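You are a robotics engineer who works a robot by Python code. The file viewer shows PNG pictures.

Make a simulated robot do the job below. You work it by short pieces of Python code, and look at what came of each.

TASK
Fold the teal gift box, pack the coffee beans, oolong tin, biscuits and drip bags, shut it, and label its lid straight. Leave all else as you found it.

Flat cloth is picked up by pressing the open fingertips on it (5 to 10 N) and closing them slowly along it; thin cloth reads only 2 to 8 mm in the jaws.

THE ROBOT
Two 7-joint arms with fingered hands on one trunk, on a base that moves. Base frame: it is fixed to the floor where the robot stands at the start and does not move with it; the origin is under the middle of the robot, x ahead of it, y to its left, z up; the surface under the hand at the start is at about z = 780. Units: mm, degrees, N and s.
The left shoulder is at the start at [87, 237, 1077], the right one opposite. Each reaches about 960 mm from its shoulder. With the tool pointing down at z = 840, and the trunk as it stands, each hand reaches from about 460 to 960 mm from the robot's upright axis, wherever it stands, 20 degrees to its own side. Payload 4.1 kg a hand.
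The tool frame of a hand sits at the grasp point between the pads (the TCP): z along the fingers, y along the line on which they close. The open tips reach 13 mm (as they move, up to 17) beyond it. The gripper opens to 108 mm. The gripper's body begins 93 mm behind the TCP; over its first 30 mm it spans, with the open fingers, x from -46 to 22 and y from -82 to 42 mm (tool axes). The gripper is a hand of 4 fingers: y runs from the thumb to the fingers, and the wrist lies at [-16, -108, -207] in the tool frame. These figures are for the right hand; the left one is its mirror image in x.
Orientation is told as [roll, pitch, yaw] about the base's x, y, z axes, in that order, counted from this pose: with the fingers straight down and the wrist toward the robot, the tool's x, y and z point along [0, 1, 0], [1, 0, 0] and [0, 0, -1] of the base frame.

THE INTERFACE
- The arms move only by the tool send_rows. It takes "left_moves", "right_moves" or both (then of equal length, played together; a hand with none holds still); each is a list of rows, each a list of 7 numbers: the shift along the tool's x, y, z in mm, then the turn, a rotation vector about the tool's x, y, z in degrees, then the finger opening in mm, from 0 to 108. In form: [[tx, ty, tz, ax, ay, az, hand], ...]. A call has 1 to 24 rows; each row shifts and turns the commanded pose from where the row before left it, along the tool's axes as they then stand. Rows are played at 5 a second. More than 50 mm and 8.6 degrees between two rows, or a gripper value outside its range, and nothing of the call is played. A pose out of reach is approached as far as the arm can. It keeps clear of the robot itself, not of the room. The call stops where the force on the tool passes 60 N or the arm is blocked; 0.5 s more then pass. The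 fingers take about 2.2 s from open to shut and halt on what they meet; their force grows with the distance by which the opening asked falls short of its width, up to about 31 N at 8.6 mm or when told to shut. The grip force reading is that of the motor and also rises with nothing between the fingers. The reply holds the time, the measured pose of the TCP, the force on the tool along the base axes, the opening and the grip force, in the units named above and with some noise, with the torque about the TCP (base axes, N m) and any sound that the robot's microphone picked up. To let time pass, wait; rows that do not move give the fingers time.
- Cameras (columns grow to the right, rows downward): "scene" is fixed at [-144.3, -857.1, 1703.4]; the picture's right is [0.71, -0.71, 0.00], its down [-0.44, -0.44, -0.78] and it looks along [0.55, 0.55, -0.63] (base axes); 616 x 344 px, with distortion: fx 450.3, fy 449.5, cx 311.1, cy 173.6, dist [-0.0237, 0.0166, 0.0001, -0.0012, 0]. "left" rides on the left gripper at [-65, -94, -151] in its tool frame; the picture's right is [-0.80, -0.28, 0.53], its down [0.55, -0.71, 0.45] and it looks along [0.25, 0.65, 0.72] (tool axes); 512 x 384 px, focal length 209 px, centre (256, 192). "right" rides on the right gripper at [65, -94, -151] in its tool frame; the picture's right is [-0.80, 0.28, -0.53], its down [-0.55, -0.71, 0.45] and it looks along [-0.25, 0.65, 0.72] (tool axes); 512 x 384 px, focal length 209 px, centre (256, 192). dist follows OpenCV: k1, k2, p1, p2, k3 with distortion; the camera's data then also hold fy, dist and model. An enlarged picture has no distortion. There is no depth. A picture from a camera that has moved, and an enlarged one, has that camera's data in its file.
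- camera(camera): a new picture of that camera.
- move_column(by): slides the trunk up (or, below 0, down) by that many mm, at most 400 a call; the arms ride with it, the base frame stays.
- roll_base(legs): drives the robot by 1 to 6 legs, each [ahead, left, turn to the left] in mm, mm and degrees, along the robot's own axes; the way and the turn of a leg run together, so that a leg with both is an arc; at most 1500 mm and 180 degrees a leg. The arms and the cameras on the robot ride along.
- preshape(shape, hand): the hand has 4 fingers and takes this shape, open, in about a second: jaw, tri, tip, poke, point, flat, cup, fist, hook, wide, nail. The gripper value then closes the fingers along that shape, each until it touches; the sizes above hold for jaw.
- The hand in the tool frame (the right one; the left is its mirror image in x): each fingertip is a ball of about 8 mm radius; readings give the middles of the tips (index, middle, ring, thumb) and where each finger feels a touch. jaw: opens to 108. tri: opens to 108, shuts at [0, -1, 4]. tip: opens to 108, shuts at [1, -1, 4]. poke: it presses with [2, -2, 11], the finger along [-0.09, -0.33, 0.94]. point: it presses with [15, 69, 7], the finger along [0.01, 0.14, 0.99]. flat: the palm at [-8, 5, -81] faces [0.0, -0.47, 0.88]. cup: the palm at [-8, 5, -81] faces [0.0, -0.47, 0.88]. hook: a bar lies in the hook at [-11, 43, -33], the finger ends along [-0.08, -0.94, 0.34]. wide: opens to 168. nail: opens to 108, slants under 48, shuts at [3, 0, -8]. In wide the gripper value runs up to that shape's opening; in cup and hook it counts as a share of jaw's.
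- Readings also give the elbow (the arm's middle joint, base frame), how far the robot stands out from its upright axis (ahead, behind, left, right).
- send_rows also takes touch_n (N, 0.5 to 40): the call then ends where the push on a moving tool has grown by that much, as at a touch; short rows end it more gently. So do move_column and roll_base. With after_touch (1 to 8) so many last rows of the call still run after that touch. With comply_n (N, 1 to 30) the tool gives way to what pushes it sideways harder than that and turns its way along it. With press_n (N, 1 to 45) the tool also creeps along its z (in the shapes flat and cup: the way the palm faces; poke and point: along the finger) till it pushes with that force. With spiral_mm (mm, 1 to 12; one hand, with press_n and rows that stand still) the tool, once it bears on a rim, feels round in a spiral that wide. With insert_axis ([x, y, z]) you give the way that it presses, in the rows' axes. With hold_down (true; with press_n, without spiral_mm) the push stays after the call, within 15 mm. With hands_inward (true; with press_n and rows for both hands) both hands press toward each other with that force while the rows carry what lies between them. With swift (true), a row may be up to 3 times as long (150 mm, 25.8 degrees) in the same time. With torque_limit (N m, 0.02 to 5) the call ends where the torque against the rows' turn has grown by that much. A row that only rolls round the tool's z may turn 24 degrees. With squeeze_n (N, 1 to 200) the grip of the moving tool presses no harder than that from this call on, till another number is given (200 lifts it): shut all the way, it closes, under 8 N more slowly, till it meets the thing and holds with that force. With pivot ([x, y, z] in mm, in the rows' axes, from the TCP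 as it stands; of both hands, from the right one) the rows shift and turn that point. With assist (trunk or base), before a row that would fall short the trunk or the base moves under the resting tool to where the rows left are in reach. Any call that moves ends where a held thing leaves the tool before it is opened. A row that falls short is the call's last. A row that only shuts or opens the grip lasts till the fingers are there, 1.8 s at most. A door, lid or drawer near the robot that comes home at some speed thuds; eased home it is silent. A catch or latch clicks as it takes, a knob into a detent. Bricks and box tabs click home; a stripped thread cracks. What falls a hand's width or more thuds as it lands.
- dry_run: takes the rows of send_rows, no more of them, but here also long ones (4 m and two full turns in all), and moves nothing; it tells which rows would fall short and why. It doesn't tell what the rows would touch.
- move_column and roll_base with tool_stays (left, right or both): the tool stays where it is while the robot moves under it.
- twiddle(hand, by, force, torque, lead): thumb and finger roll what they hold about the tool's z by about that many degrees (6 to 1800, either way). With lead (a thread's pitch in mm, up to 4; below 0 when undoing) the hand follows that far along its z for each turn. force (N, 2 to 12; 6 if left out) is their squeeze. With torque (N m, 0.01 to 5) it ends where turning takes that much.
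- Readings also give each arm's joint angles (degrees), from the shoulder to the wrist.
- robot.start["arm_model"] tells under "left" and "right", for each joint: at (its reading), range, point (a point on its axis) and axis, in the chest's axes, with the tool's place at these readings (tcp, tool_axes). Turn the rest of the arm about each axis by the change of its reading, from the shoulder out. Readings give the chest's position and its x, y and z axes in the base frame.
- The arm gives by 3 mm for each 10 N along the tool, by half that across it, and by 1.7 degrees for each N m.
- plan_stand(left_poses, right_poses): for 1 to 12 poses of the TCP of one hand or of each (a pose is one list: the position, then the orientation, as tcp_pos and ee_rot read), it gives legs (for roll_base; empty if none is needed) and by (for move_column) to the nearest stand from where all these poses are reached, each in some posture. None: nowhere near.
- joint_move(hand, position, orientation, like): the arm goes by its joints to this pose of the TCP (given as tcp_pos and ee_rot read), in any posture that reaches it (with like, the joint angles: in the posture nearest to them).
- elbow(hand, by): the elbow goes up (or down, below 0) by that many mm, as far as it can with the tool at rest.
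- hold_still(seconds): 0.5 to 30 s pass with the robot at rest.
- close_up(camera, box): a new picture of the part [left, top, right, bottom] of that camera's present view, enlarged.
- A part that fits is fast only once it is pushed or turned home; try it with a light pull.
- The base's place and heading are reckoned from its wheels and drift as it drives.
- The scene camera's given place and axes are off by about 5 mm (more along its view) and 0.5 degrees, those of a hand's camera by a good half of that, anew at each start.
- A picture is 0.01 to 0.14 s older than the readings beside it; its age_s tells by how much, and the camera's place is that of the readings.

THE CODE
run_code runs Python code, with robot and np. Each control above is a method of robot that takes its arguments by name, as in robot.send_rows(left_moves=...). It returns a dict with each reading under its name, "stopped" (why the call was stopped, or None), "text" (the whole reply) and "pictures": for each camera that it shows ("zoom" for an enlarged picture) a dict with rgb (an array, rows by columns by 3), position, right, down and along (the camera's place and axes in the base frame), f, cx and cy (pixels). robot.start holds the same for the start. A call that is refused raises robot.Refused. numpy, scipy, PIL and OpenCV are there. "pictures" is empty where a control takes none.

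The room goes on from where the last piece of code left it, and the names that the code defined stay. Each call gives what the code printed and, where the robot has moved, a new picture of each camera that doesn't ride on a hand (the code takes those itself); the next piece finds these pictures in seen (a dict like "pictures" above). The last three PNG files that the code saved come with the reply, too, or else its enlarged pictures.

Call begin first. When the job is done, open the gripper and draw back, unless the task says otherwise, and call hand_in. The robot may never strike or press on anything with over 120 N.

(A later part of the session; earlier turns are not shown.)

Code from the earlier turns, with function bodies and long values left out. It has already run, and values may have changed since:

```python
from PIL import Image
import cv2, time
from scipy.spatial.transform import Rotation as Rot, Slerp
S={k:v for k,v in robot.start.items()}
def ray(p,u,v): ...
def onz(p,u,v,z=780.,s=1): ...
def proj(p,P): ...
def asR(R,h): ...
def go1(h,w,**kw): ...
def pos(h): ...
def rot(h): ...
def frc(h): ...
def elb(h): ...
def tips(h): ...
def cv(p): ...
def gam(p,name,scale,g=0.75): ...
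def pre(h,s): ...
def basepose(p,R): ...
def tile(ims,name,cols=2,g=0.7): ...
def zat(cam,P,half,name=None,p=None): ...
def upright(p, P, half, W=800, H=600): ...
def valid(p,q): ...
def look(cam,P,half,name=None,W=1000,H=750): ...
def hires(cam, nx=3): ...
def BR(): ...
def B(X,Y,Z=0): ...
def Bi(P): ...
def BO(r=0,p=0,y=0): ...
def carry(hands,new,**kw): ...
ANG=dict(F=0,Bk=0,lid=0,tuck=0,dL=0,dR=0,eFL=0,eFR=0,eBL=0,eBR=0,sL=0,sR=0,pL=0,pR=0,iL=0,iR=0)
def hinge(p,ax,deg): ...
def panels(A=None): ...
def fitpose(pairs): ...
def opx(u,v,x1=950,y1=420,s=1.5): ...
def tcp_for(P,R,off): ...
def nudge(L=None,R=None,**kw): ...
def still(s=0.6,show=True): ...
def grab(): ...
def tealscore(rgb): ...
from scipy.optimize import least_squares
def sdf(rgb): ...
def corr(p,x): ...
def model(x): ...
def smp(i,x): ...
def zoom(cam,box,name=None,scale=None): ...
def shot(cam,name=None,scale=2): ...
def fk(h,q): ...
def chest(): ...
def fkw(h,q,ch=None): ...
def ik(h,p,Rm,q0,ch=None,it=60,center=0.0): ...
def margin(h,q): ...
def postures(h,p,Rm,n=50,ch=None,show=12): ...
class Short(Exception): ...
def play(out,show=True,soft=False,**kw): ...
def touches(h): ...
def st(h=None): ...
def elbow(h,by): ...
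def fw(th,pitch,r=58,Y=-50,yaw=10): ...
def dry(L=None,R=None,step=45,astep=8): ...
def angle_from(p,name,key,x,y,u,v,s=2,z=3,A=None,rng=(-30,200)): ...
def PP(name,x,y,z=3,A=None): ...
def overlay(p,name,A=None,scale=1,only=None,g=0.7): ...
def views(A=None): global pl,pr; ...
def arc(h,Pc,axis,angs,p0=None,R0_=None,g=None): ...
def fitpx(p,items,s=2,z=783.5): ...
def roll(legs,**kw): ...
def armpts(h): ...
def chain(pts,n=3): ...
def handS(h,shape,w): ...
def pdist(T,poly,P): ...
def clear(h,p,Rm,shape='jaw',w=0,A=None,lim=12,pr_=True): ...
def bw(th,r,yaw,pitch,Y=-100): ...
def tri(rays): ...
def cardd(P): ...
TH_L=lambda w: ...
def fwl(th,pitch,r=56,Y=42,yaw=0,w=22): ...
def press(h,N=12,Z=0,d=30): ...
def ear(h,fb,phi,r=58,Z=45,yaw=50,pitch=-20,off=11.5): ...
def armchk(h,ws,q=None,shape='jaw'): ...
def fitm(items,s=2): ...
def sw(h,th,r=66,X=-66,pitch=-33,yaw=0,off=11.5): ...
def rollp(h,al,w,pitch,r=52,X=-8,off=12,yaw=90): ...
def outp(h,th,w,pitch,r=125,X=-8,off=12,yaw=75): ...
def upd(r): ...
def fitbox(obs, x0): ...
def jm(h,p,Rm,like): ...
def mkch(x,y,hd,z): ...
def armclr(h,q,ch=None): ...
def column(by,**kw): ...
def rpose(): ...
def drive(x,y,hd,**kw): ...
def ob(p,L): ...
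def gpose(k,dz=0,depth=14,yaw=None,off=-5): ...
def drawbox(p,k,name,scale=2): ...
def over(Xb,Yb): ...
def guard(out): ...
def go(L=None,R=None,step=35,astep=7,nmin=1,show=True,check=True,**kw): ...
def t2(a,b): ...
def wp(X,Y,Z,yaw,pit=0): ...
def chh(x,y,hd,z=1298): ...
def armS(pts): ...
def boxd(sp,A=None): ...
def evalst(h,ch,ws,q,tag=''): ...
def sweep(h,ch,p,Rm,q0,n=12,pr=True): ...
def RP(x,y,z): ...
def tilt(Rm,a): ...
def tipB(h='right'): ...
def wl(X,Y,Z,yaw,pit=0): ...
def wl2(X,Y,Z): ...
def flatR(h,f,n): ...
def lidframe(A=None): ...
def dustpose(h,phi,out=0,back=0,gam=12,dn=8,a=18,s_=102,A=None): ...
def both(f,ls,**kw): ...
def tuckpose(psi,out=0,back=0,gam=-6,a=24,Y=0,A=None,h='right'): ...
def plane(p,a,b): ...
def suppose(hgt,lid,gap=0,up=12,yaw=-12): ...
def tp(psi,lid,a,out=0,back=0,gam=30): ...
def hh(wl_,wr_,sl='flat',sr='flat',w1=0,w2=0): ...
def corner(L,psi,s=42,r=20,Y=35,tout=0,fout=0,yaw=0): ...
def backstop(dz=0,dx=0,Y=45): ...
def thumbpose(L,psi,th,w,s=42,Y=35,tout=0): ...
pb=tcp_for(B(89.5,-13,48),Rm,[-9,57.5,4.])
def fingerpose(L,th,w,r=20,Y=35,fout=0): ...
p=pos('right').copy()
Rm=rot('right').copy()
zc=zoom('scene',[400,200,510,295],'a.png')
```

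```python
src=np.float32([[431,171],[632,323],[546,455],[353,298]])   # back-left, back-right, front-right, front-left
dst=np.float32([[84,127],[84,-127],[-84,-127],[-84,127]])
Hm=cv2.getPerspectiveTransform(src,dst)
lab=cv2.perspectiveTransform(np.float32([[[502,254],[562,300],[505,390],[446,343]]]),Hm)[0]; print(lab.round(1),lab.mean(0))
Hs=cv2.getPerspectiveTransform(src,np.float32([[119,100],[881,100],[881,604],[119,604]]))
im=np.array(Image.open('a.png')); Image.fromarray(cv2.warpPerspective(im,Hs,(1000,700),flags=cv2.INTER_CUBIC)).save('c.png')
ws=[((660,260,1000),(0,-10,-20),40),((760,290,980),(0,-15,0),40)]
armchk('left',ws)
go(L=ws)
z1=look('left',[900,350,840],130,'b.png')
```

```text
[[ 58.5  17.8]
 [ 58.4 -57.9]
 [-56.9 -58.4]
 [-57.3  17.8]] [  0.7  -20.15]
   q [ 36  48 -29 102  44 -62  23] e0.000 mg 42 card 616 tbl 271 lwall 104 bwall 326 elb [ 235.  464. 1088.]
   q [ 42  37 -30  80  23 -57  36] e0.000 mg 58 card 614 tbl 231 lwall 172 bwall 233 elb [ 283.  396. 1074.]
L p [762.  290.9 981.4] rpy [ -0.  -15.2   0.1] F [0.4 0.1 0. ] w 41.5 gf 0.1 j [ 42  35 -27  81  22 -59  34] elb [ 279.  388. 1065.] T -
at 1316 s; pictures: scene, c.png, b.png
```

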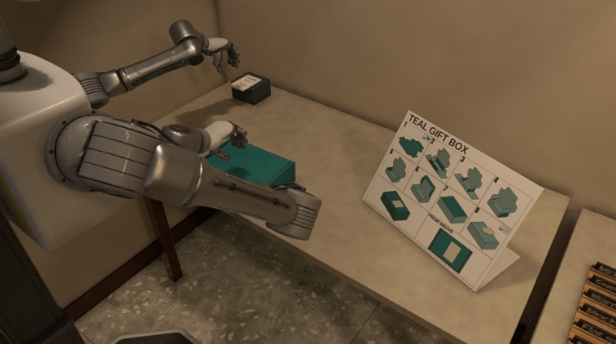

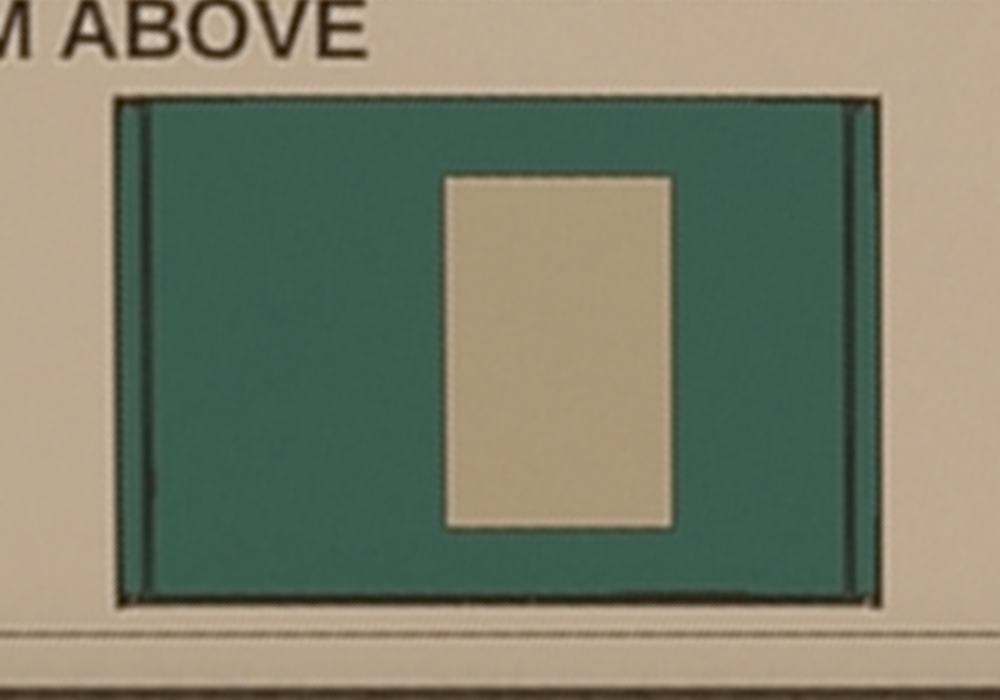

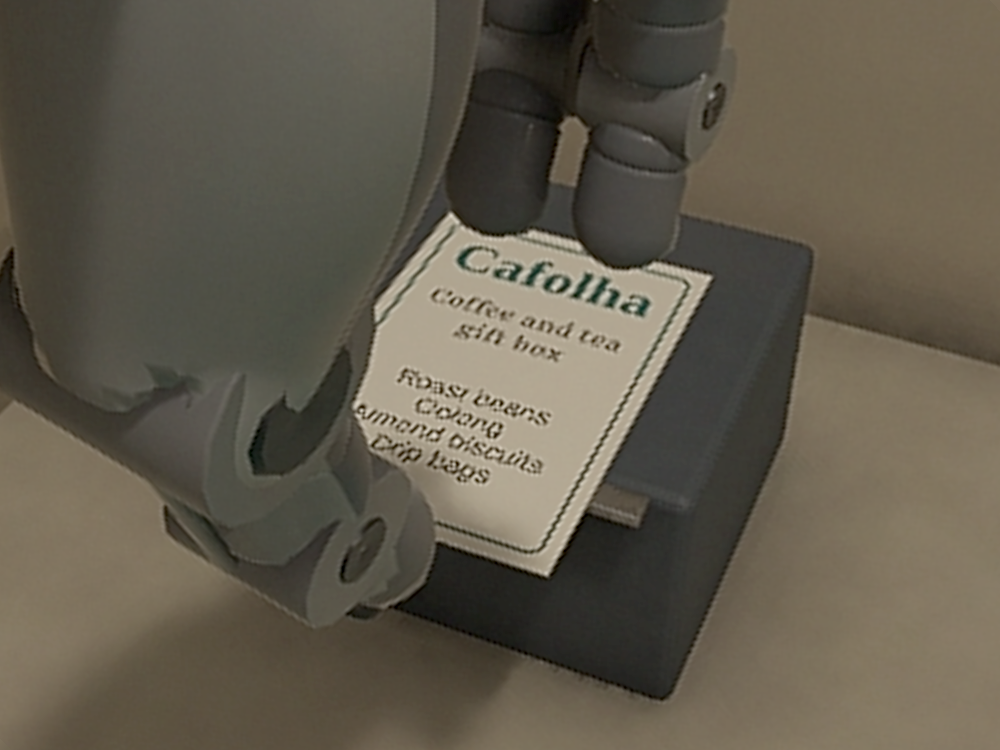

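```python
go(L=[((770,370,1010),(0,-15,0),40)])
z1=look('left',[890,350,840],110,'a.png')
go(L=[((740,330,900),(0,-50,12),60)])
z2=look('left',[890,350,840],110,'b.png')
```

```text
L p [ 770.4  368.5 1008.4] rpy [ -0.1 -15.1   0. ] F [-0.3 -0.4 -0.3] w 41.5 gf 0.1 j [ 43  42 -24  77  32 -56  26] elb [ 279.  423. 1097.] T -
L p [738.7 329.9 900.6] rpy [ -0.1 -49.8  12.2] F [ 0.3  0.6 -0.4] w 58.5 gf 0.0 j [ 25   0  18  67 -57  -4  52] elb [190. 210. 936.] T -
at 1320 s; pictures: scene, a.png, b.png
```

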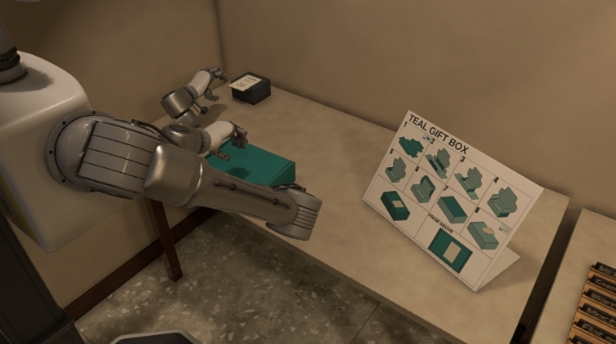

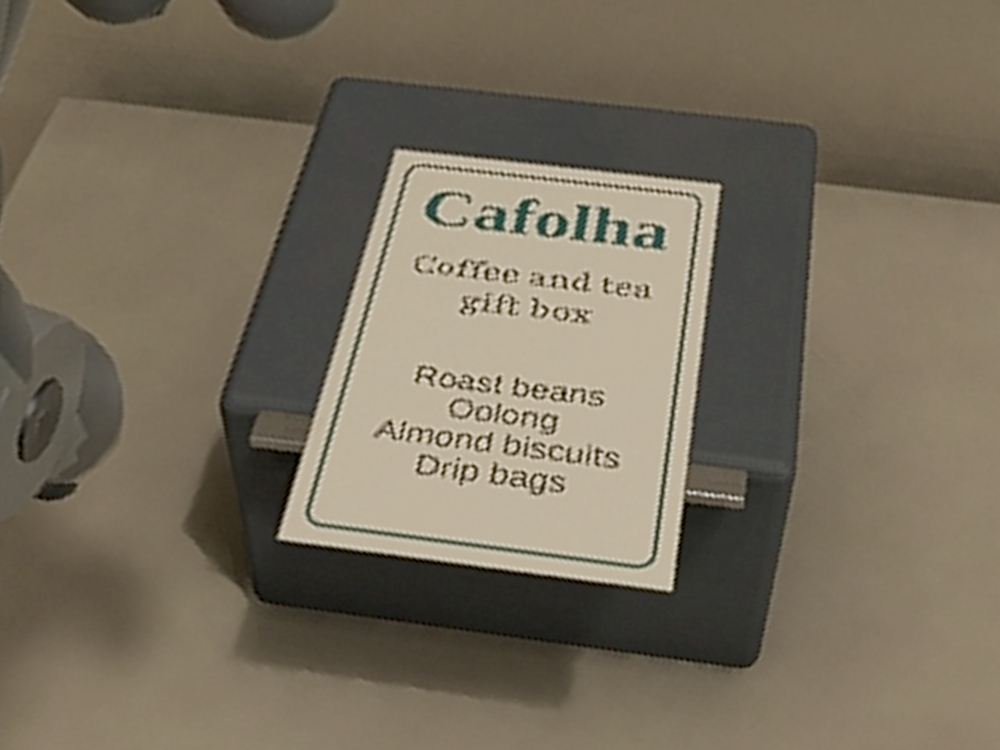

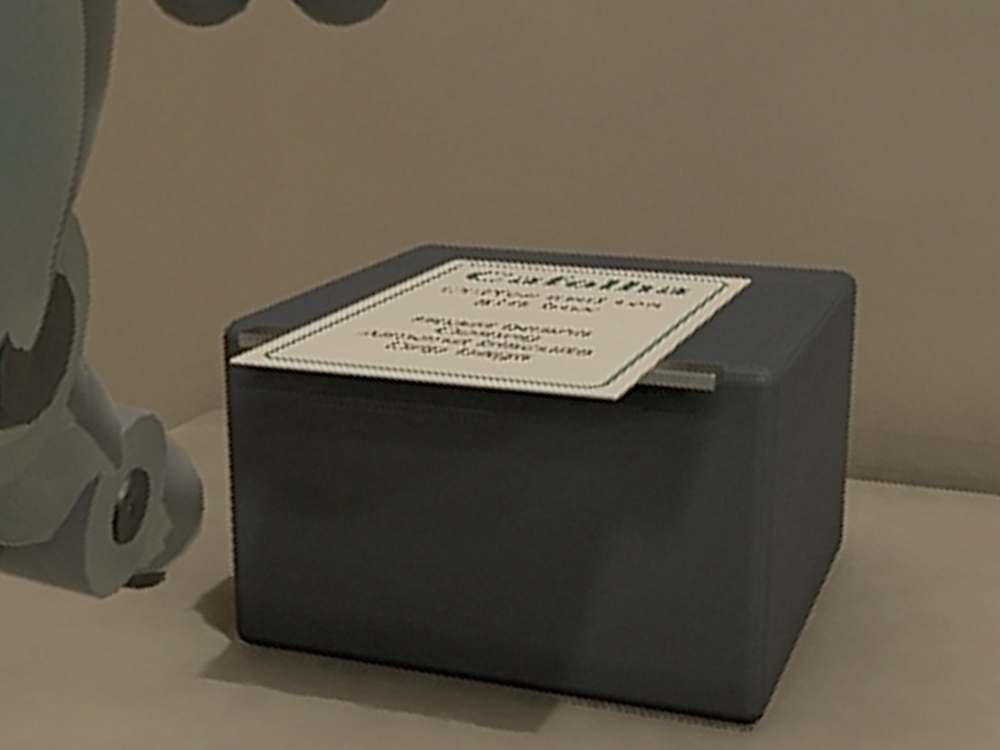

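```python
LB={}
for n,a,b in [('FL',(276,540),(230,361)),('FR',(673,591),(620,399)),('BR',(722,185),(751,279)),('BL',(394,149),(459,259)),('barR',(745,497),(717,378)),('barL',(250,437),(238,336)),('botR',(756,668),(757,726)),('botL',(255,600),(240,642))]:
    P,e=t2(a,b); LB[n]=P; print(n,P.round(1),e)
print(np.linalg.norm(LB['FL']-LB['FR']),np.linalg.norm(LB['BR']-LB['FR']),np.degrees(np.arctan2(*(LB['BR']+LB['BL']-LB['FR']-LB['FL'])[1::-1])))
st()
```

```text
FL [828.8 382.2 854.4] [0.9, 0.9]
FR [830.5 305.4 854.2] [0.8, 0.8]
BR [944.2 307.1 854.5] [0.5, 0.5]
BL [944.1 383.7 854.1] [1.4, 1.4]
barR [856.1 294.1 852.8] [0.5, 0.5]
barL [853.8 394.8 852.8] [0.6, 0.6]
botR [863.5 284.8 780. ] [0.2, 0.2]
botL [862.6 403.6 779. ] [1.1, 1.1]
76.85184916437682 113.77448741421645 0.8286982334467045
L p [738.7 329.9 900.6] rpy [ -0.1 -49.8  12.2] F [ 0.3  0.6 -0.4] w 58.5 gf 0.0 j [ 25   0  18  67 -57  -4  52] elb [190. 210. 936.] T -
R p [439.1 -29.7 950. ] rpy [ -0.2 -24.9   2.9] F [-0.2 -0.4  0.7] w 28.9 gf 0.0 j [  44   28  -84  127  -18 -102   91] elb [ 278. -386. 1029.] T -
at 1320 s; pictures: none, as the robot has not moved
```

```python
def upR(slope,yaw):
    a=np.radians(yaw); s=np.radians(slope); z=np.array([np.cos(a)*np.cos(s),np.sin(a)*np.cos(s),-np.sin(s)]); x=np.array([np.sin(a),-np.cos(a),0]); return np.c_[x,np.cross(z,x),z]
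ANG.update(lid=91.5,tuck=88,dL=95,dR=100)
pgl=np.array([837,344,854.3]); ppl=B(-42,-20,115)
for stx in [(-73,-25,0,1276),(-73,-25,0,1130),(-73,-25,0,1050)]:
    ch=chh(*stx); print(stx)
    postures('left',pgl,upR(0,1),n=30,ch=ch,show=5); print('  place')
    postures('left',ppl,upR(22,3),n=30,ch=ch,show=5)
```

```text
(-73, -25, 0, 1276)
35 [  49   29  -59   37   23  -17 -127] [ 309.  329. 1074.]
35 [  49   28  -56   37   23  -18 -130] [ 308.  326. 1071.]
30 [ 57  33 -96  32   6  -7 -75] [ 327.  343. 1111.]
28 [ 58  33 -99  30   0  -5 -66] [ 328.  341. 1113.]
26 [  58   33 -101   28   -7   -3  -57] [ 330.  340. 1115.]
  place
15 [  13   -7  -48  106  -20 -100 -132] [ 98. 139. 914.]
13 [  44   19  -77  114   15 -102  -85] [ 279.  272. 1017.]
12 [  41   17  -75  114   12 -103  -89] [ 265.  267. 1002.]
10 [  32   12  -66  112    4 -105 -101] [218. 244. 962.]
10 [  27    8  -62  110   -2 -105 -108] [189. 225. 943.]
(-73, -25, 0, 1130)
54 [  57   47  -69   66   31  -34 -118] [ 308.  422. 1019.]
51 [ 69  51 -96  66  27 -24 -94] [ 327.  423. 1082.]
46 [  71   49  -85   48 -110   21   34] [ 337.  410. 1092.]
41 [  74   50 -106   65   23  -20  -82] [ 334.  417. 1103.]
37 [  57   45  -48   49 -127   33   20] [ 315.  414. 1022.]
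  place
28 [ 124   18 -119  109 -104   49  125] [ 337.  123. 1349.]
14 [ 128   17 -132  130   52  -46  -24] [ 323.  114. 1368.]
9 [  71   26  -79  129   44 -106  -66] [ 377.  275. 1040.]
0 [  60   21  -70  128   36 -115  -77] [350. 263. 968.]
0 [  60   21  -70  128   36 -115  -77] [350. 263. 968.]
(-73, -25, 0, 1050)
58 [  72   56  -89   74   38  -32 -107] [ 318.  442. 1038.]
54 [  65   54  -73   74   38  -38 -118] [312. 443. 999.]
52 [  76   54  -84   54 -107   28   33] [ 330.  428. 1059.]
46 [  67   53  -62   55 -118   36   27] [ 321.  434. 1013.]
45 [  79   56 -102   74   37  -27  -97] [ 325.  435. 1068.]
  place
30 [ 131   25 -117  110  -93   50  113] [ 306.  156. 1324.]
11 [ 138   23 -128  133   65  -43  -35] [ 279.  138. 1351.]
10 [  83   30  -75  132   59 -105  -62] [ 393.  273. 1051.]
0 [  73   25  -67  132   53 -115  -69] [385. 263. 981.]
0 [  73   25  -67  132   53 -115  -69] [385. 263. 981.]
at 1320 s; pictures: none, as the robot has not moved
```

```python
go(R=[((470,-230,1080),(0,-20,20),10)],L=[((700,320,1100),(0,-50,5),40)])
column(-110)
R0=rot('left').copy(); p0=pos('left').copy(); R1=upR(0,1)
ax=R0@np.array([0,108,207.]); ax/=np.linalg.norm(ax)
Rmid=Rot.from_rotvec(ax*np.radians(90)).as_matrix()@R0; Rmid2=Rot.from_rotvec(-ax*np.radians(90)).as_matrix()@R0
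for Rm_ in (Rmid,Rmid2):
    print(Rm_.round(2)[:,1]); armchk('left',[((710,320,990),Rm_),((720,340,960),R1),((790,344,858),R1),(pgl,R1)])
```

```text
L p [ 698.8  318.5 1099.7] rpy [  0.4 -50.1   4.4] F [ 0.1 -0.6  0.8] w 41.1 gf 0.1 j [ 23  34 -15 103 -15 -42  50] elb [184. 410. 995.] T -
R p [ 469.8 -229.1 1076.7] rpy [  0.3 -20.1  19.7] F [ 0.4 -0.1 -1.1] w 10.0 gf 0.0 j [ 69  84 -94 143   4 -50  95] elb [ 181. -601. 1324.] T -
chest [ -69.  -24. 1166.] None
[ 0.53 -0.84 -0.1 ]
   q [  27   21   13   98 -153   50   84] e0.000 mg 11 card 618 tbl 107 lwall 225 bwall 301 elb [211. 343. 869.]
   q [  37   52  -21   90 -142   60   29] e0.000 mg 22 card 665 tbl 194 lwall 83 bwall 308 elb [ 229.  485. 1008.]
   q [  41   42  -25   65 -143   43   19] e0.000 mg 21 card 653 tbl 108 lwall 139 bwall 238 elb [266. 429. 980.]
   q [  48   37  -26   48 -138   37   10] e0.000 mg 26 card 650 tbl 104 lwall 176 bwall 191 elb [305. 392. 997.]
[ 0.37  0.92 -0.09]
   q [ 31  -4  19 100 -14 -49  89] e0.000 mg 19 card 601 tbl 83 lwall 245 bwall 306 elb [219. 178. 849.]
   q [ 56 -16  54  95 -16 -77 143] e0.000 mg 7 card 515 tbl 106 lwall 217 bwall 308 elb [304.  81. 958.]
   q [ 54 -10  55  70 -12 -57 145] e0.000 mg 13 card 538 tbl 97 lwall 213 bwall 238 elb [314. 124. 949.]
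   q [ 59  -4  55  54 -14 -48 150] e0.000 mg 19 card 551 tbl 104 lwall 213 bwall 191 elb [340. 155. 976.]
at 1325 s; pictures: scene
```

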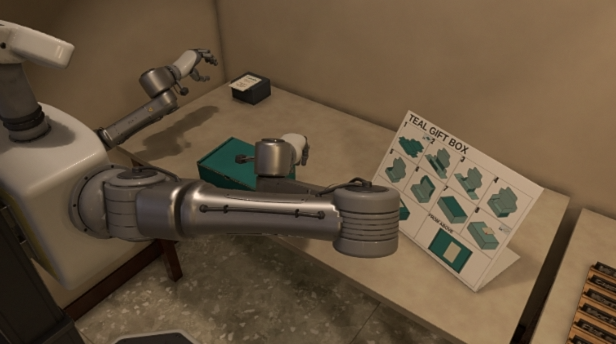

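```python
q0_=np.array(S['left_joint angles']); pT=np.array([730,340,960.])
res=sweep('left',chest(),pT,R1,np.array([50,45,-60,85,31,-50,-120.]),pr=False)
c=[r for r in res if r[5][1]<470 and r[1]>20]; print([(r[4].round().astype(int).tolist(),r[5].round().tolist()) for r in c[::2]])
qT=min(c,key=lambda r:np.abs(r[4]-[45,45,-45,90,31,-55,-130]).sum())[4]; print(qT.round())
sp=np.vstack(list(handS('left','jaw',40).values()))
for k in np.linspace(0,1,7):
    p_,R_,pts,_=fkw('left',q0_+(qT-q0_)*k); al=np.vstack([armS(pts),np.c_[p_+sp[:,:3]@R_.T,sp[:,3]]]); m=al[:,0]+al[:,3]>376
    print(p_.round(),'low',(al[m,2]-al[m,3]).min().round(),'ymax',(al[:,1]+al[:,3]).max().round(),'xmax',(al[:,0]+al[:,3]).max().round())
```

```text
[([32, 36, -18, 99, 20, -69, -148], [229.0, 410.0, 923.0])]
[  34.   43.  -26.  100.   22.  -65. -139.]
[694. 319. 996.] low 898.0 ymax 483.0 xmax 723.0
[697. 338. 977.] low 884.0 ymax 489.0 xmax 728.0
[700. 355. 968.] low 893.0 ymax 495.0 xmax 733.0
[706. 367. 967.] low 902.0 ymax 500.0 xmax 740.0
[714. 368. 969.] low 911.0 ymax 506.0 xmax 745.0
[724. 359. 968.] low 902.0 ymax 511.0 xmax 745.0
[730. 340. 960.] low 902.0 ymax 517.0 xmax 742.0
at 1325 s; pictures: none, as the robot has not moved
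```

```python
jm('left',pT,R1,qT)
go(L=[((790,344,860),R1,26)],step=20); still(0.6,False)
print(np.round((np.array(tips('left'))-pos('left'))@rot('left'),1).tolist())
z1=look('left',[870,344,854],100,'a.png')
zs=zoom('scene',[190,55,290,115],'b.png')
```

```text
Traceback (most recent call last):
  File "code207", line 1, in <module>
    jm('left',pT,R1,qT)
    ~~^^^^^^^^^^^^^^^^^
  File "code85", line 13, in jm
    bp=basepose(p,Rm); r=upd(robot.joint_move(hand=h,position=bp[:3],orientation=bp[3:],like=list(map(float,like)))); st(h)
                             ~~~~~~~~~~~~~~~~^^^^^^^^^^^^^^^^^^^^^^^^^^^^^^^^^^^^^^^^^^^^^^^^^^^^^^^^^^^^^^^^^^^^^^
Refused: it found no way there; nothing moved
at 1325 s; pictures: scene
```

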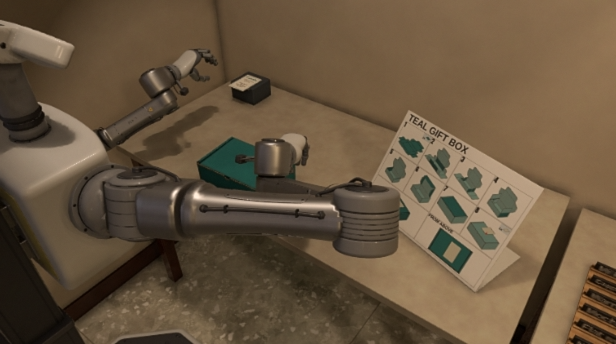

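```python
print(basepose(pT,R1))
ws=[]
for k in np.linspace(0,1,9)[1:]:
    p_,R_,pts,_=fkw('left',q0_+(qT-q0_)*k); ws.append((p_,R_,30))
dry(L=ws,astep=25,step=100)
qT2=np.array([50,42,-55,75,25,-42,-120.]); p_,R_,pts,_=fkw('left',qT2); print(p_.round(),R_.round(2))
```

```text
[675.0408625918234, 439.11255257768147, 960.0, -176.23510525633534, 39.651036184396524, 15.457765001795192]
DRY: every row is in reach
[820. 270. 887.] [[-0.01  0.    1.  ]
 [-1.   -0.1  -0.01]
 [ 0.1  -1.    0.  ]]
at 1325 s; pictures: scene
```

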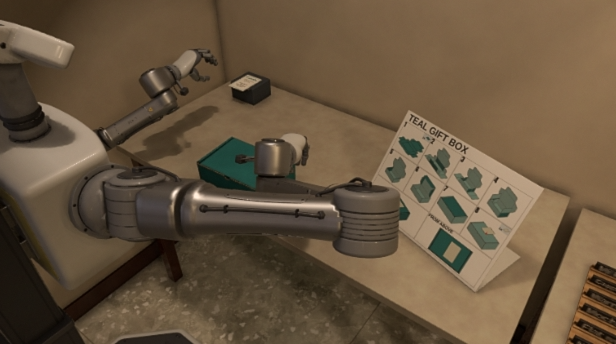

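```python
go(L=ws[:4]); go(L=ws[4:])
go(L=[((790,344,860),R1,26)],step=20); still(0.6,False)
print(np.round((np.array(tips('left'))-pos('left'))@rot('left'),1).tolist()); print(rot('left').round(3))
z1=look('left',[870,344,854],100,'a.png')
zs=zoom('scene',[190,55,290,115],'b.png')
```

```text
L p [685.8 365.9 965.5] rpy [ 24.7  32.4 -75.7] F [-0.4 -0.6 -0.7] w 29.9 gf 0.1 j [ 62  57 -48  86  69 -83 -52] elb [ 304.  465. 1123.] T -
L p [732.9 364.1 945.7] rpy [-93.5  42.4 104. ] F [ 0.   0.  -1.3] w 29.9 gf 0.1 j [  72   54 -101   91   18  -85 -107] elb [ 332.  431. 1140.] T -
L p [812.4 322.2 888.6] rpy [-136.8   54.5    8. ] F [ 0.4  0.7 -0.3] w 26.8 gf 0.1 j [  39   29  -14   37  -47   31 -127] elb [272. 362. 928.] T -
[[-8.7, 21.3, 4.4], [9.9, 20.3, 3.7], [27.7, 20.9, -0.2], [1.4, -21.1, 3.2]]
[[-0.5  -0.18  0.85]
 [-0.8   0.47 -0.37]
 [-0.33 -0.86 -0.38]]
at 1339 s; pictures: scene, a.png, b.png
```

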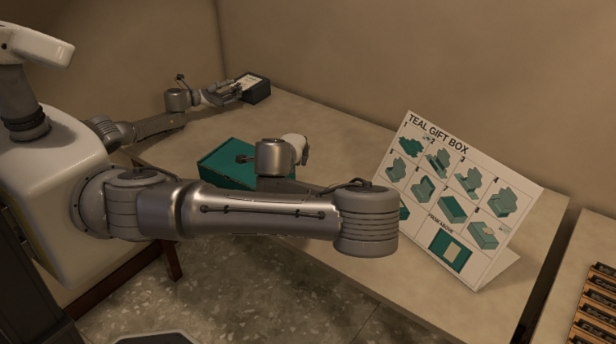

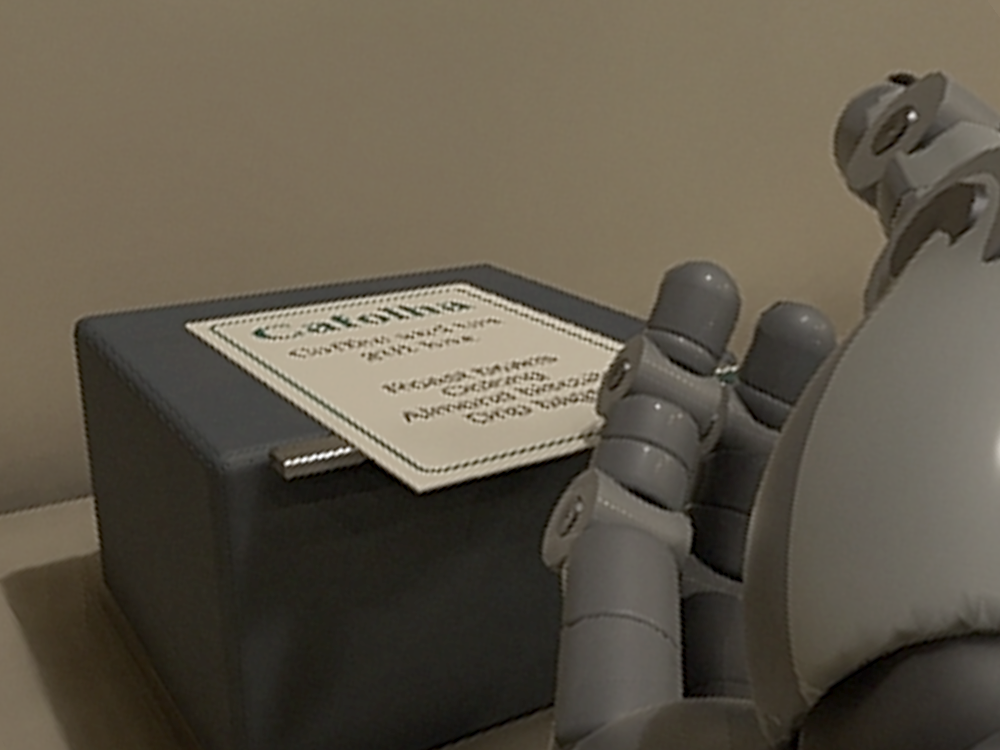

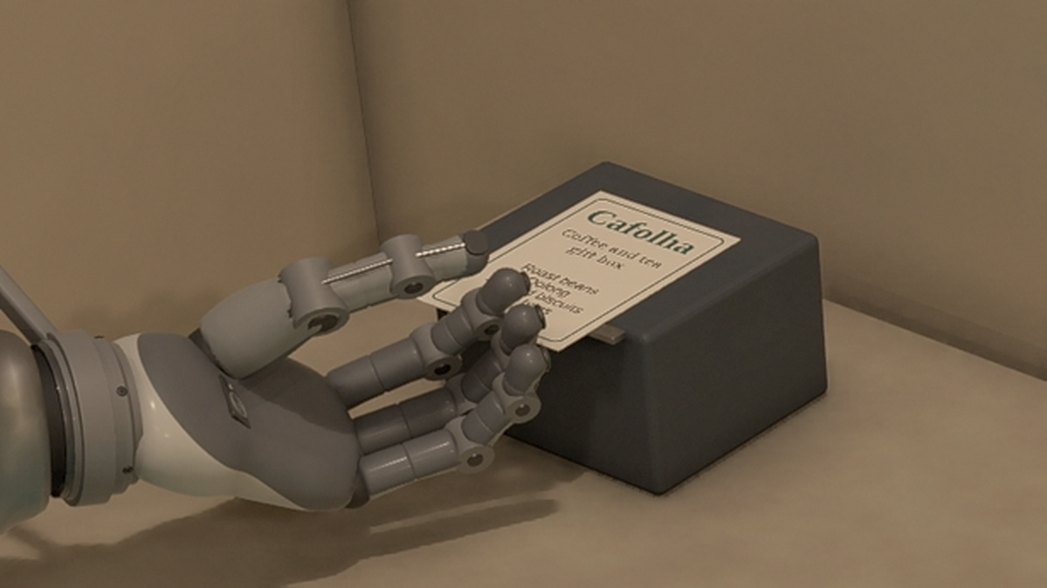

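```python
import types, dis, builtins
used={}
def names(code):
    s={i.argval for i in dis.get_instructions(code) if i.opname=='LOAD_GLOBAL'}
    for c_ in code.co_consts:
        if isinstance(c_,types.CodeType): s|=names(c_)
    return s
for n_,f_ in list(globals().items()):
    if isinstance(f_,types.FunctionType) and f_.__globals__ is globals():
        for g_ in names(f_.__code__):
            if g_ in globals() and not callable(globals()[g_]) and not isinstance(globals()[g_],types.ModuleType): used.setdefault(g_,[]).append(n_)
print({k:v[:4] for k,v in used.items()})
```

```text
{'R0': ['RM', 'RPY'], 'CC': ['zoom', 'shot'], 'robot': ['zoom', 'shot', 'play', 'dry'], 'S': ['upd', 'pos', 'rot', 'frc'], 'TF': ['pos', 'rot', 'frc', 'elb'], 'GR': ['plan', 'play', 'pre'], 'LAST': ['play'], 'BOX': ['BR', 'B', 'Bi', 'carry'], 'ZT': ['B', 'Bi'], 'ANG': ['panels', 'boxd'], 'KS': ['PP', 'overlay', 'fitpx', 'pdist'], 'CAL': ['grab', 'smp'], 'edges': ['model'], 'SD': ['smp'], 'TH_R': ['fw'], 'AM': ['fk', 'ik', 'margin', 'postures'], 'pl': ['views'], 'pr': ['views'], 'SL': ['fitpx', 'fitm'], 'IX': ['bw'], 'CA': ['cardd'], 'CCr': ['cardd'], 'CBt': ['cardd'], 'PT': ['ear'], 'IXs': ['sw'], 'G': ['gpose', 'drawbox'], 'z1': ['t2'], 'z2': ['t2'], 'PTr': ['wp'], 'PTl': ['wl', 'wl2'], 'Rl': ['wl2'], 'fT': ['flatR'], 'nT': ['flatR'], 'MT': ['dustpose', 'tuckpose', 'suppose']}
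at 1339 s; pictures: none, as the robot has not moved
```

```python
R0=np.array([[0,1,0],[1,0,0],[0,0,-1.]])
for h in ('left','right'):
    p_,R_,pts,_=fkw(h,S[h+'_joint angles']); print(h,(p_-pos(h)).round(1),np.degrees(Rot.from_matrix(R_@rot(h).T).magnitude()).round(2))
print(rot('left').round(2)); print(np.array(tips('left')).round())
go(L=[(pos('left')+[-45,0,20],rot('left'),26)],step=15)
armchk('left',[((760,344,890),R1),((790,344,858),R1),(pgl,R1)])
```

```text
left [-2.4 -1.9  4.8] 0.28
right [-3.4  0.5  3.1] 0.26
[[-0.45  0.57  0.68]
 [-0.8   0.08 -0.6 ]
 [-0.4  -0.81  0.42]]
[[832. 328. 877.]
 [822. 314. 870.]
 [812. 302. 861.]
 [802. 317. 907.]]
L p [767.1 321.3 910.1] rpy [-136.6   54.6    8.2] F [ 1.   0.5 -0.3] w 26.8 gf 0.1 j [  30   36  -17   56  -52   24 -114] elb [219. 408. 910.] T -
   q [  77   61 -114   86    6  -29  -64] e0.000 mg 33 card 658 tbl 140 lwall 101 bwall 268 elb [ 305.  467. 1179.]
   q [  73   56 -112   75    6  -24  -63] e0.000 mg 35 card 653 tbl 108 lwall 124 bwall 238 elb [ 322.  444. 1145.]
   q [  74   48 -114   60   12  -16  -66] e0.000 mg 33 card 651 tbl 104 lwall 162 bwall 191 elb [ 346.  406. 1127.]
at 1340 s; pictures: scene
```

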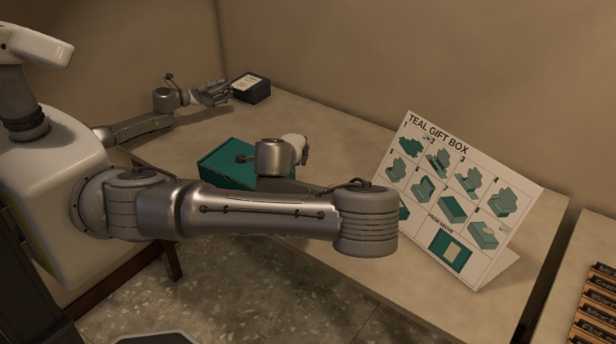

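```python
go(L=[((760,344,900),R1,26)],step=15,astep=4)
go(L=[((790,344,858),R1,26)],step=15); still(0.6,False)
print(np.round((np.array(tips('left'))-pos('left'))@rot('left'),1).tolist()); print(rot('left').round(3))
z1=look('left',[870,344,854],100,'a.png')
zs=zoom('scene',[190,55,290,115],'b.png')
```

```text
code27:15: UserWarning: Gimbal lock detected. Setting third angle to zero since it is not possible to uniquely determine all angles.
  for h in out: st(h)
L p [759.9 343.5 899.5] rpy [179.3  90.    0. ] F [ 0.1 -1.3  1. ] w 26.8 gf 0.1 j [  76   63 -110   88    9  -30  -68] elb [ 298.  477. 1179.] T -
L p [791.1 344.  859. ] rpy [  43.8   89.9 -135. ] F [-0.4 -0.  -0.3] w 26.8 gf 0.0 j [  71   57 -108   77    8  -26  -67] elb [ 317.  453. 1139.] T -
[[-8.7, 21.3, 4.4], [9.9, 20.3, 3.7], [27.7, 20.9, -0.2], [1.4, -21.1, 3.2]]
[[ 0.03 -0.    1.  ]
 [-1.    0.    0.03]
 [-0.   -1.   -0.  ]]
at 1345 s; pictures: scene, a.png, b.png
```

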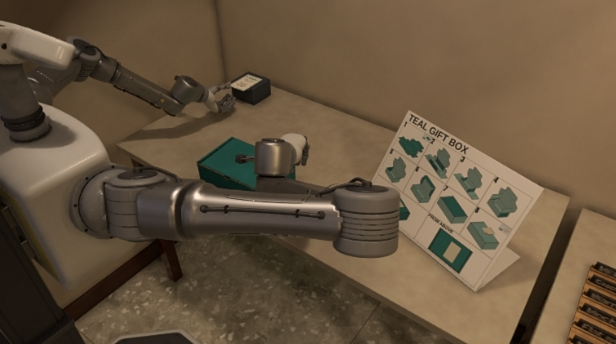

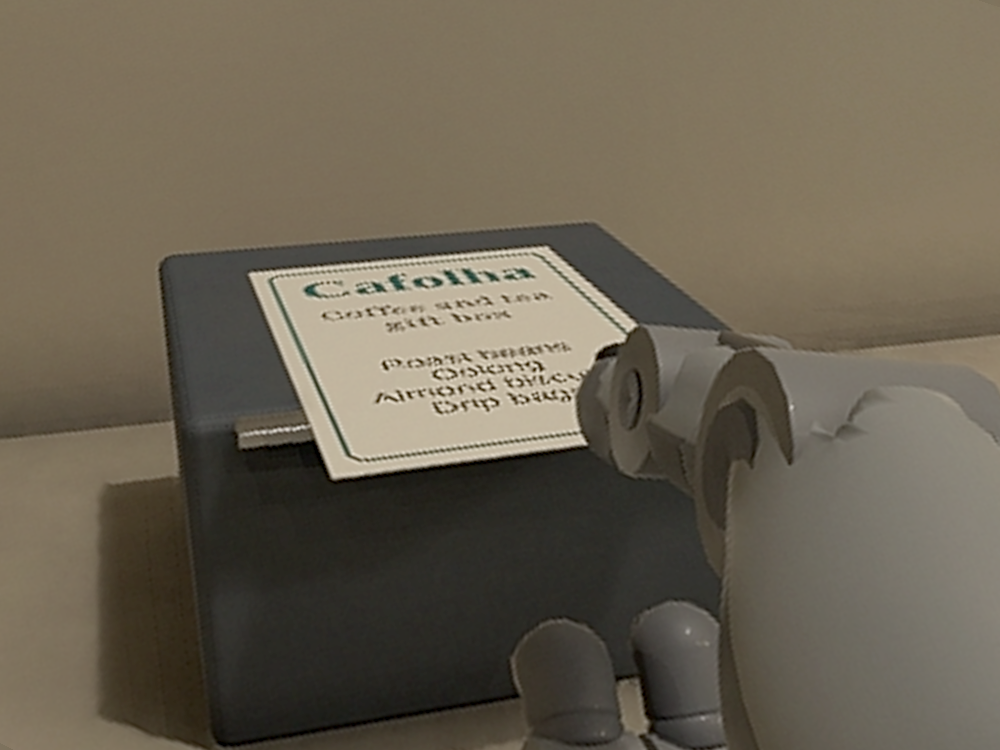

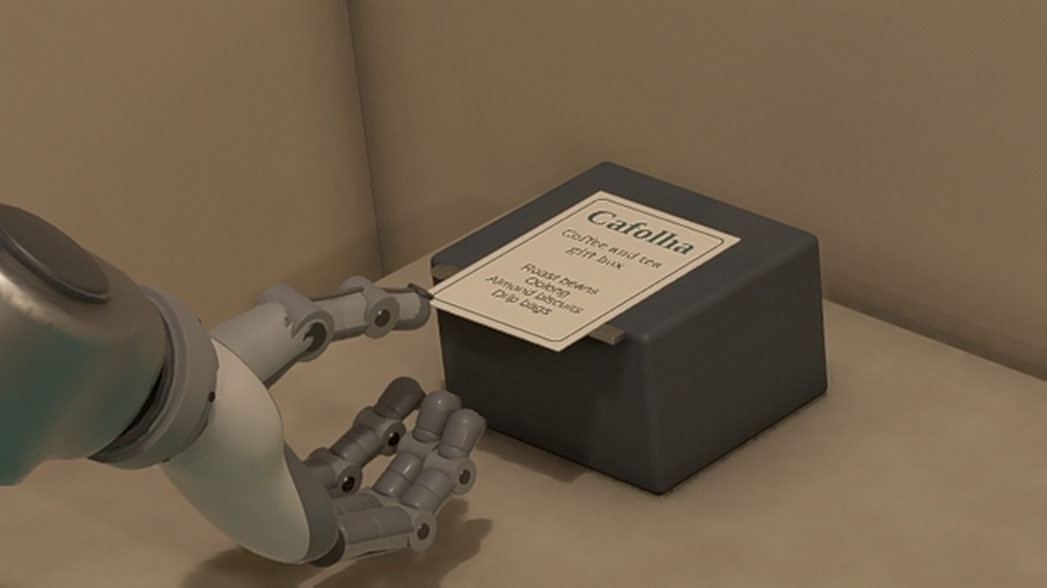

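```python
import warnings; warnings.filterwarnings('ignore')
for n,uv in (('FL',(329,481)),('BL',(247,271)),('BR',(549,246))): print(n,proj(z1,LB[n])[0].round(),uv,onz(z1,*uv,854.3).round(1))
def fitlabel(obs,x0,L=114.5,Wd=76.5):
    # obs: (picture,(sx,sy),u,v); x: centre xyz, rotvec
    def cor(x,c): return x[:3]+Rot.from_rotvec(x[3:]).as_matrix()@[c[0]*L/2,c[1]*Wd/2,0]
    def res(x): return np.concatenate([(proj(p,cor(x,c))[0]-[u,v])*np.linalg.norm(cor(x,c)-p['position'])/p['f'] for p,c,u,v in obs])
    r=least_squares(res,x0); Rm=Rot.from_rotvec(r.x[3:]).as_matrix()
    print('centre',r.x[:3].round(1),'ypr',Rot.from_matrix(Rm).as_euler('ZYX',degrees=True).round(2),'rms',np.std(r.fun).round(2)); return r.x[:3],Rm
_=fitlabel([(z1,(-1,1),329,481),(z1,(1,1),247,271),(z1,(1,-1),549,246)],np.r_[887,344.5,854.3,0,0,0.015])
```

```text
FL [339. 486.] (329, 481) [831.2 383.5 854.3]
BL [265. 279.] (247, 271) [951.4 387.5 854.3]
BR [566. 255.] (549, 246) [953.3 308.9 854.3]
centre [885.7 347.8 856.7] ypr [ 2.04 -0.52  0.2 ] rms 0.0
at 1345 s; pictures: none, as the robot has not moved
```

```python
R1=upR(0,1.5); pgl=np.array([837.5,347,856.3])
r=go(L=[(pgl+[-25,-0.5,0],R1,20),(pgl,R1,20)],step=5,touch_n=2); still(0.5,False)
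print(np.array(tips('left')).round(1))
z1=look('left',[850,344,854],60,'a.png')
zs=zoom('scene',[200,65,270,105],'b.png')
```

```text
L p [836.1 348.5 855.2] rpy [178.8  90.    0. ] F [ 1.  -0.5 -0.3] w 19.2 gf 0.1 j [  72   50 -110   63   13  -18  -70] elb [ 340.  419. 1127.] T -
[[841.6 356.9 837. ]
 [840.5 338.9 837.6]
 [836.2 321.4 835.7]
 [839.  347.7 873.4]]
at 1348 s; pictures: scene, a.png, b.png
```

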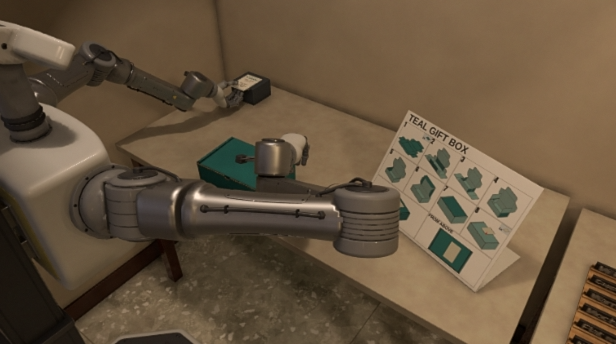

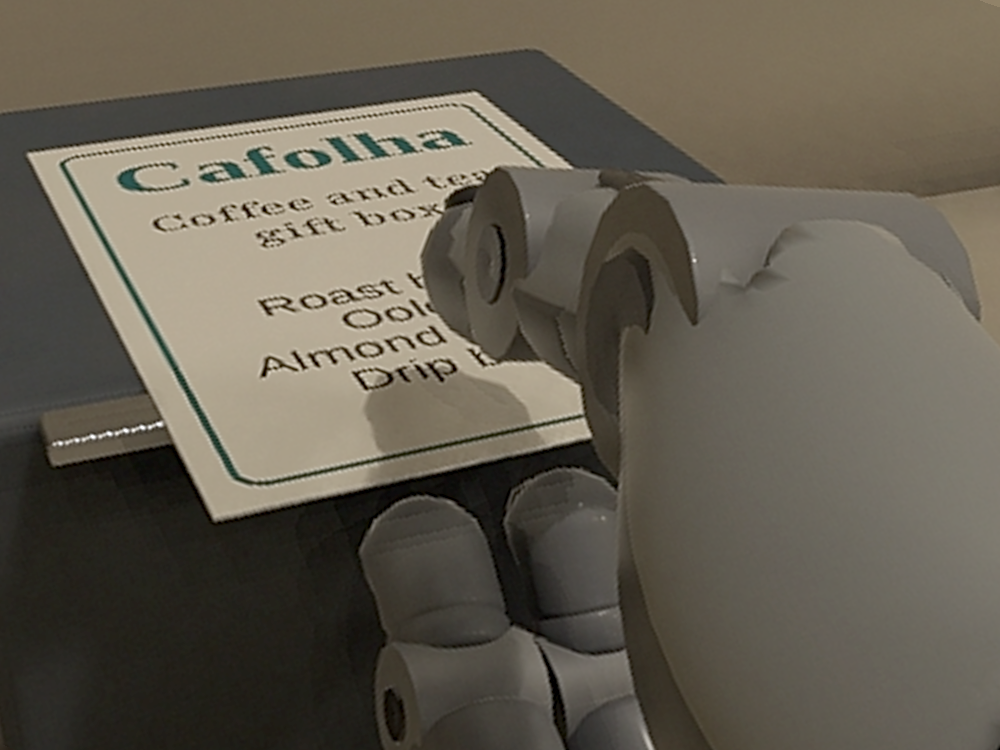

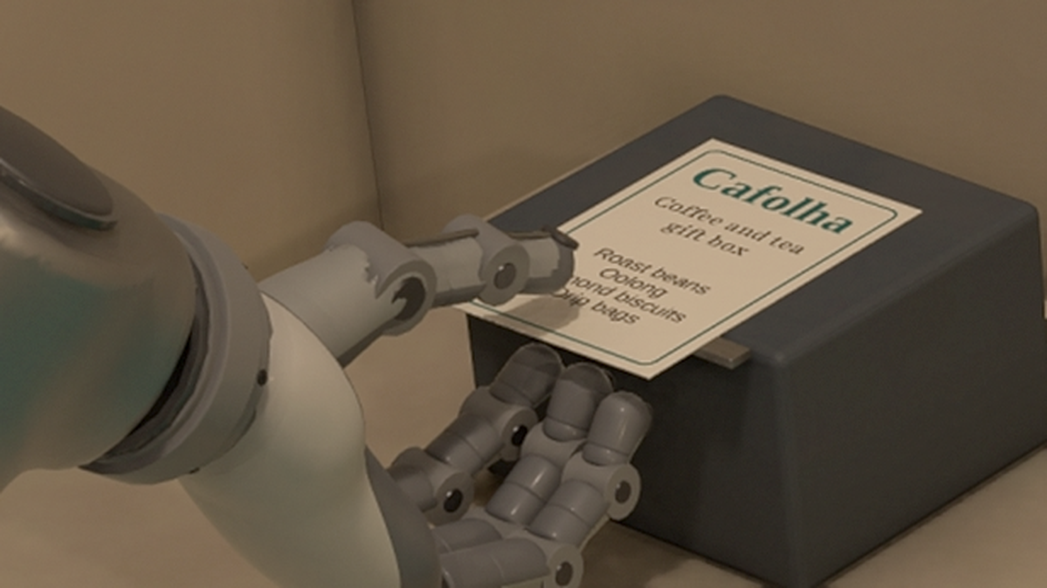

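```python
c_,Rl_=fitlabel([(z1,(-1,1),215,522),(z1,(1,1),25,153),(z1,(1,-1),479,91)],np.r_[887,344.5,854.3,0,0,0.015])
print(((np.array(tips('left'))-c_)@Rl_+[57.25,0,0]).round(1))
```

```text
centre [886.  347.6 856. ] ypr [ 2.3  -0.1   0.01] rms 0.0
[[ 13.3  11.  -18.9]
 [ 11.5  -6.9 -18.3]
 [  6.4 -24.2 -20.2]
 [ 10.4   2.   17.5]]
at 1348 s; pictures: none, as the robot has not moved
```

```python
R1=upR(0,2); pgl=pos('left')+[1.5,-1,0.7]
go(L=[(pgl,R1,20)],show=False)
go(L=[(pgl,R1,8)],nmin=3,squeeze_n=10); still(0.5,False)
go(L=[(pgl,R1,0)],nmin=4,squeeze_n=10); still(1.0,False); st('left')
print(np.round((np.array(tips('left'))-pos('left'))@rot('left'),1).tolist())
z1=look('left',[860,344,854],75,'a.png')
zs=zoom('scene',[200,65,270,105],'b.png')
```

```text
L p [837.6 347.5 855. ] rpy [158.   89.7 -19.7] F [0.6 0.  0.5] w 8.3 gf 0.1 j [  72   50 -110   63   13  -20  -70] elb [ 341.  418. 1122.] T -
L p [836.6 346.9 856.2] rpy [163.1  89.6 -14.7] F [ 0.2 -0.4  0.3] w 0.0 gf 10.4 j [  72   50 -110   63   14  -20  -70] elb [ 342.  417. 1127.] T  [[-9.1, -0.3, 4.4], [8.5, -1.2, 3.2], [26.8, -4.9, 0.4], [-1.1, -2.3, 4.2]]
L p [837.3 348.  858. ] rpy [168.7  89.6  -9.2] F [-0.8 -0.3 -0.5] w 0.0 gf 10.1 j [  72   50 -110   63   14  -20  -70] elb [ 339.  416. 1128.] T  [[-8.7, 0.2, 3.6], [9.2, -1.8, 3.2], [27.4, -4.6, -0.2], [0.5, -1.6, 3.8]]
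[[-8.1, 5.3, 4.5], [10.8, 3.9, 4.2], [28.1, 1.4, 1.2], [-0.8, -7.6, 4.6]]
at 1353 s; pictures: scene, a.png, b.png
```

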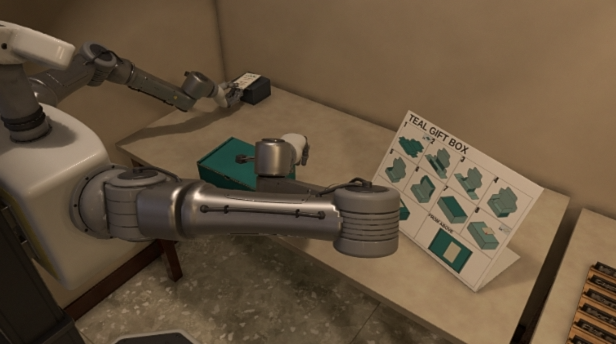

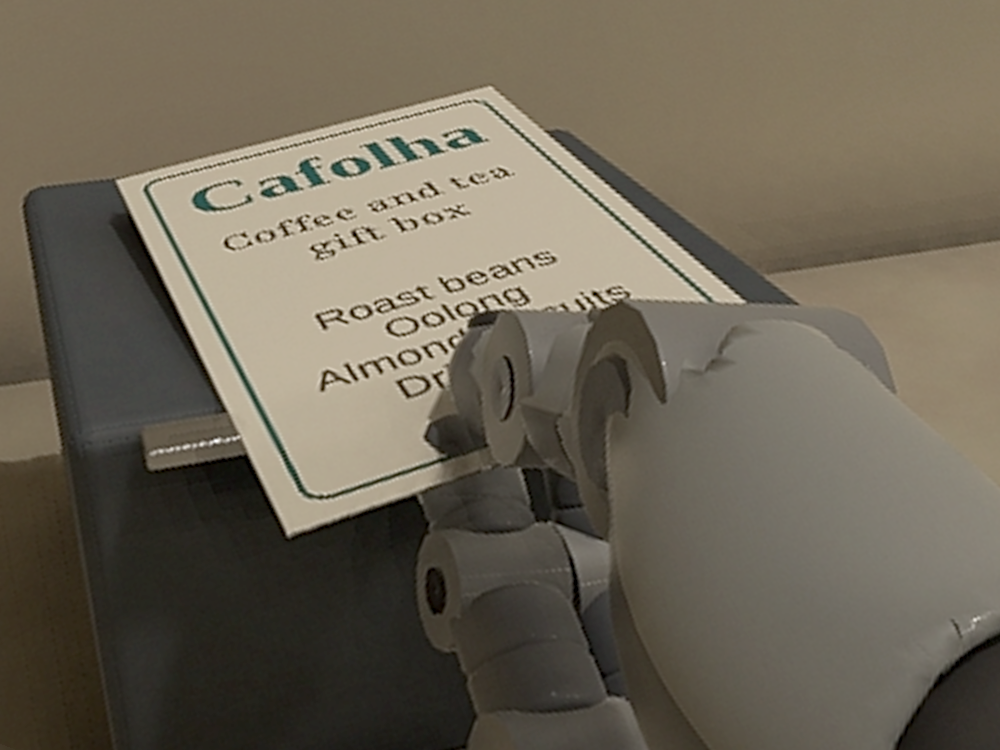

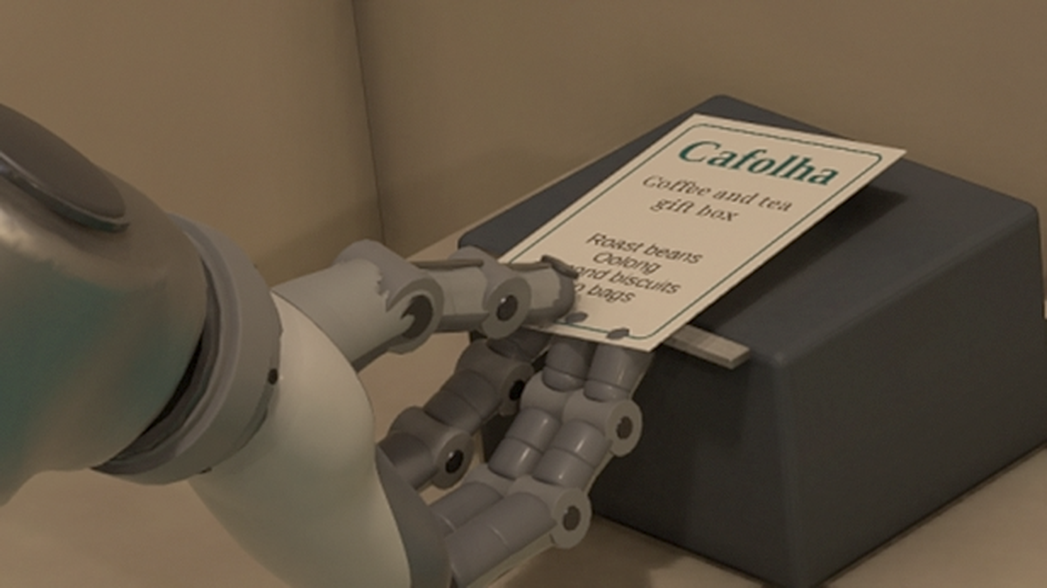

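```python
go(L=[(pgl+[0,0,3],R1,0)],nmin=2,squeeze_n=5); still(0.5,False)
go(L=[(pgl+[-6,0,15],R1,0),(pgl+[-70,0,45],R1,0)],step=8,squeeze_n=5); still(0.5,False)
print(np.round((np.array(tips('left'))-pos('left'))@rot('left'),1).tolist())
z1=look('left',pos('left')+[35,0,3],80,'a.png')
zs=zoom('scene',[180,55,280,115],'b.png')
```

```text
L p [837.5 346.4 858.1] rpy [-14.3  89.6 167.8] F [ 0.6  0.  -0.1] w 0.0 gf 5.4 j [  74   50 -111   64   15  -20  -70] elb [ 345.  413. 1129.] T  [[-9.2, -0.8, 3.9], -, [26.8, -4.9, 0.1], [0.3, -2.1, 4.4]]
L p [767.6 349.  898.9] rpy [178.3  90.    0. ] F [-0.3  0.3 -0.5] w 0.0 gf 5.3 j [  77   62 -111   87   10  -30  -68] elb [ 302.  471. 1180.] T  [[-10.0, -1.0, 3.8], [9.0, -3.0, 4.0], [27.4, -5.8, 0.1], [-0.6, -2.1, 3.5]]
[[-8.9, 4.7, 4.3], [10.0, 3.7, 5.0], [27.7, -0.2, 0.7], [-0.9, -8.4, 2.9]]
at 1357 s; pictures: scene, a.png, b.png
```

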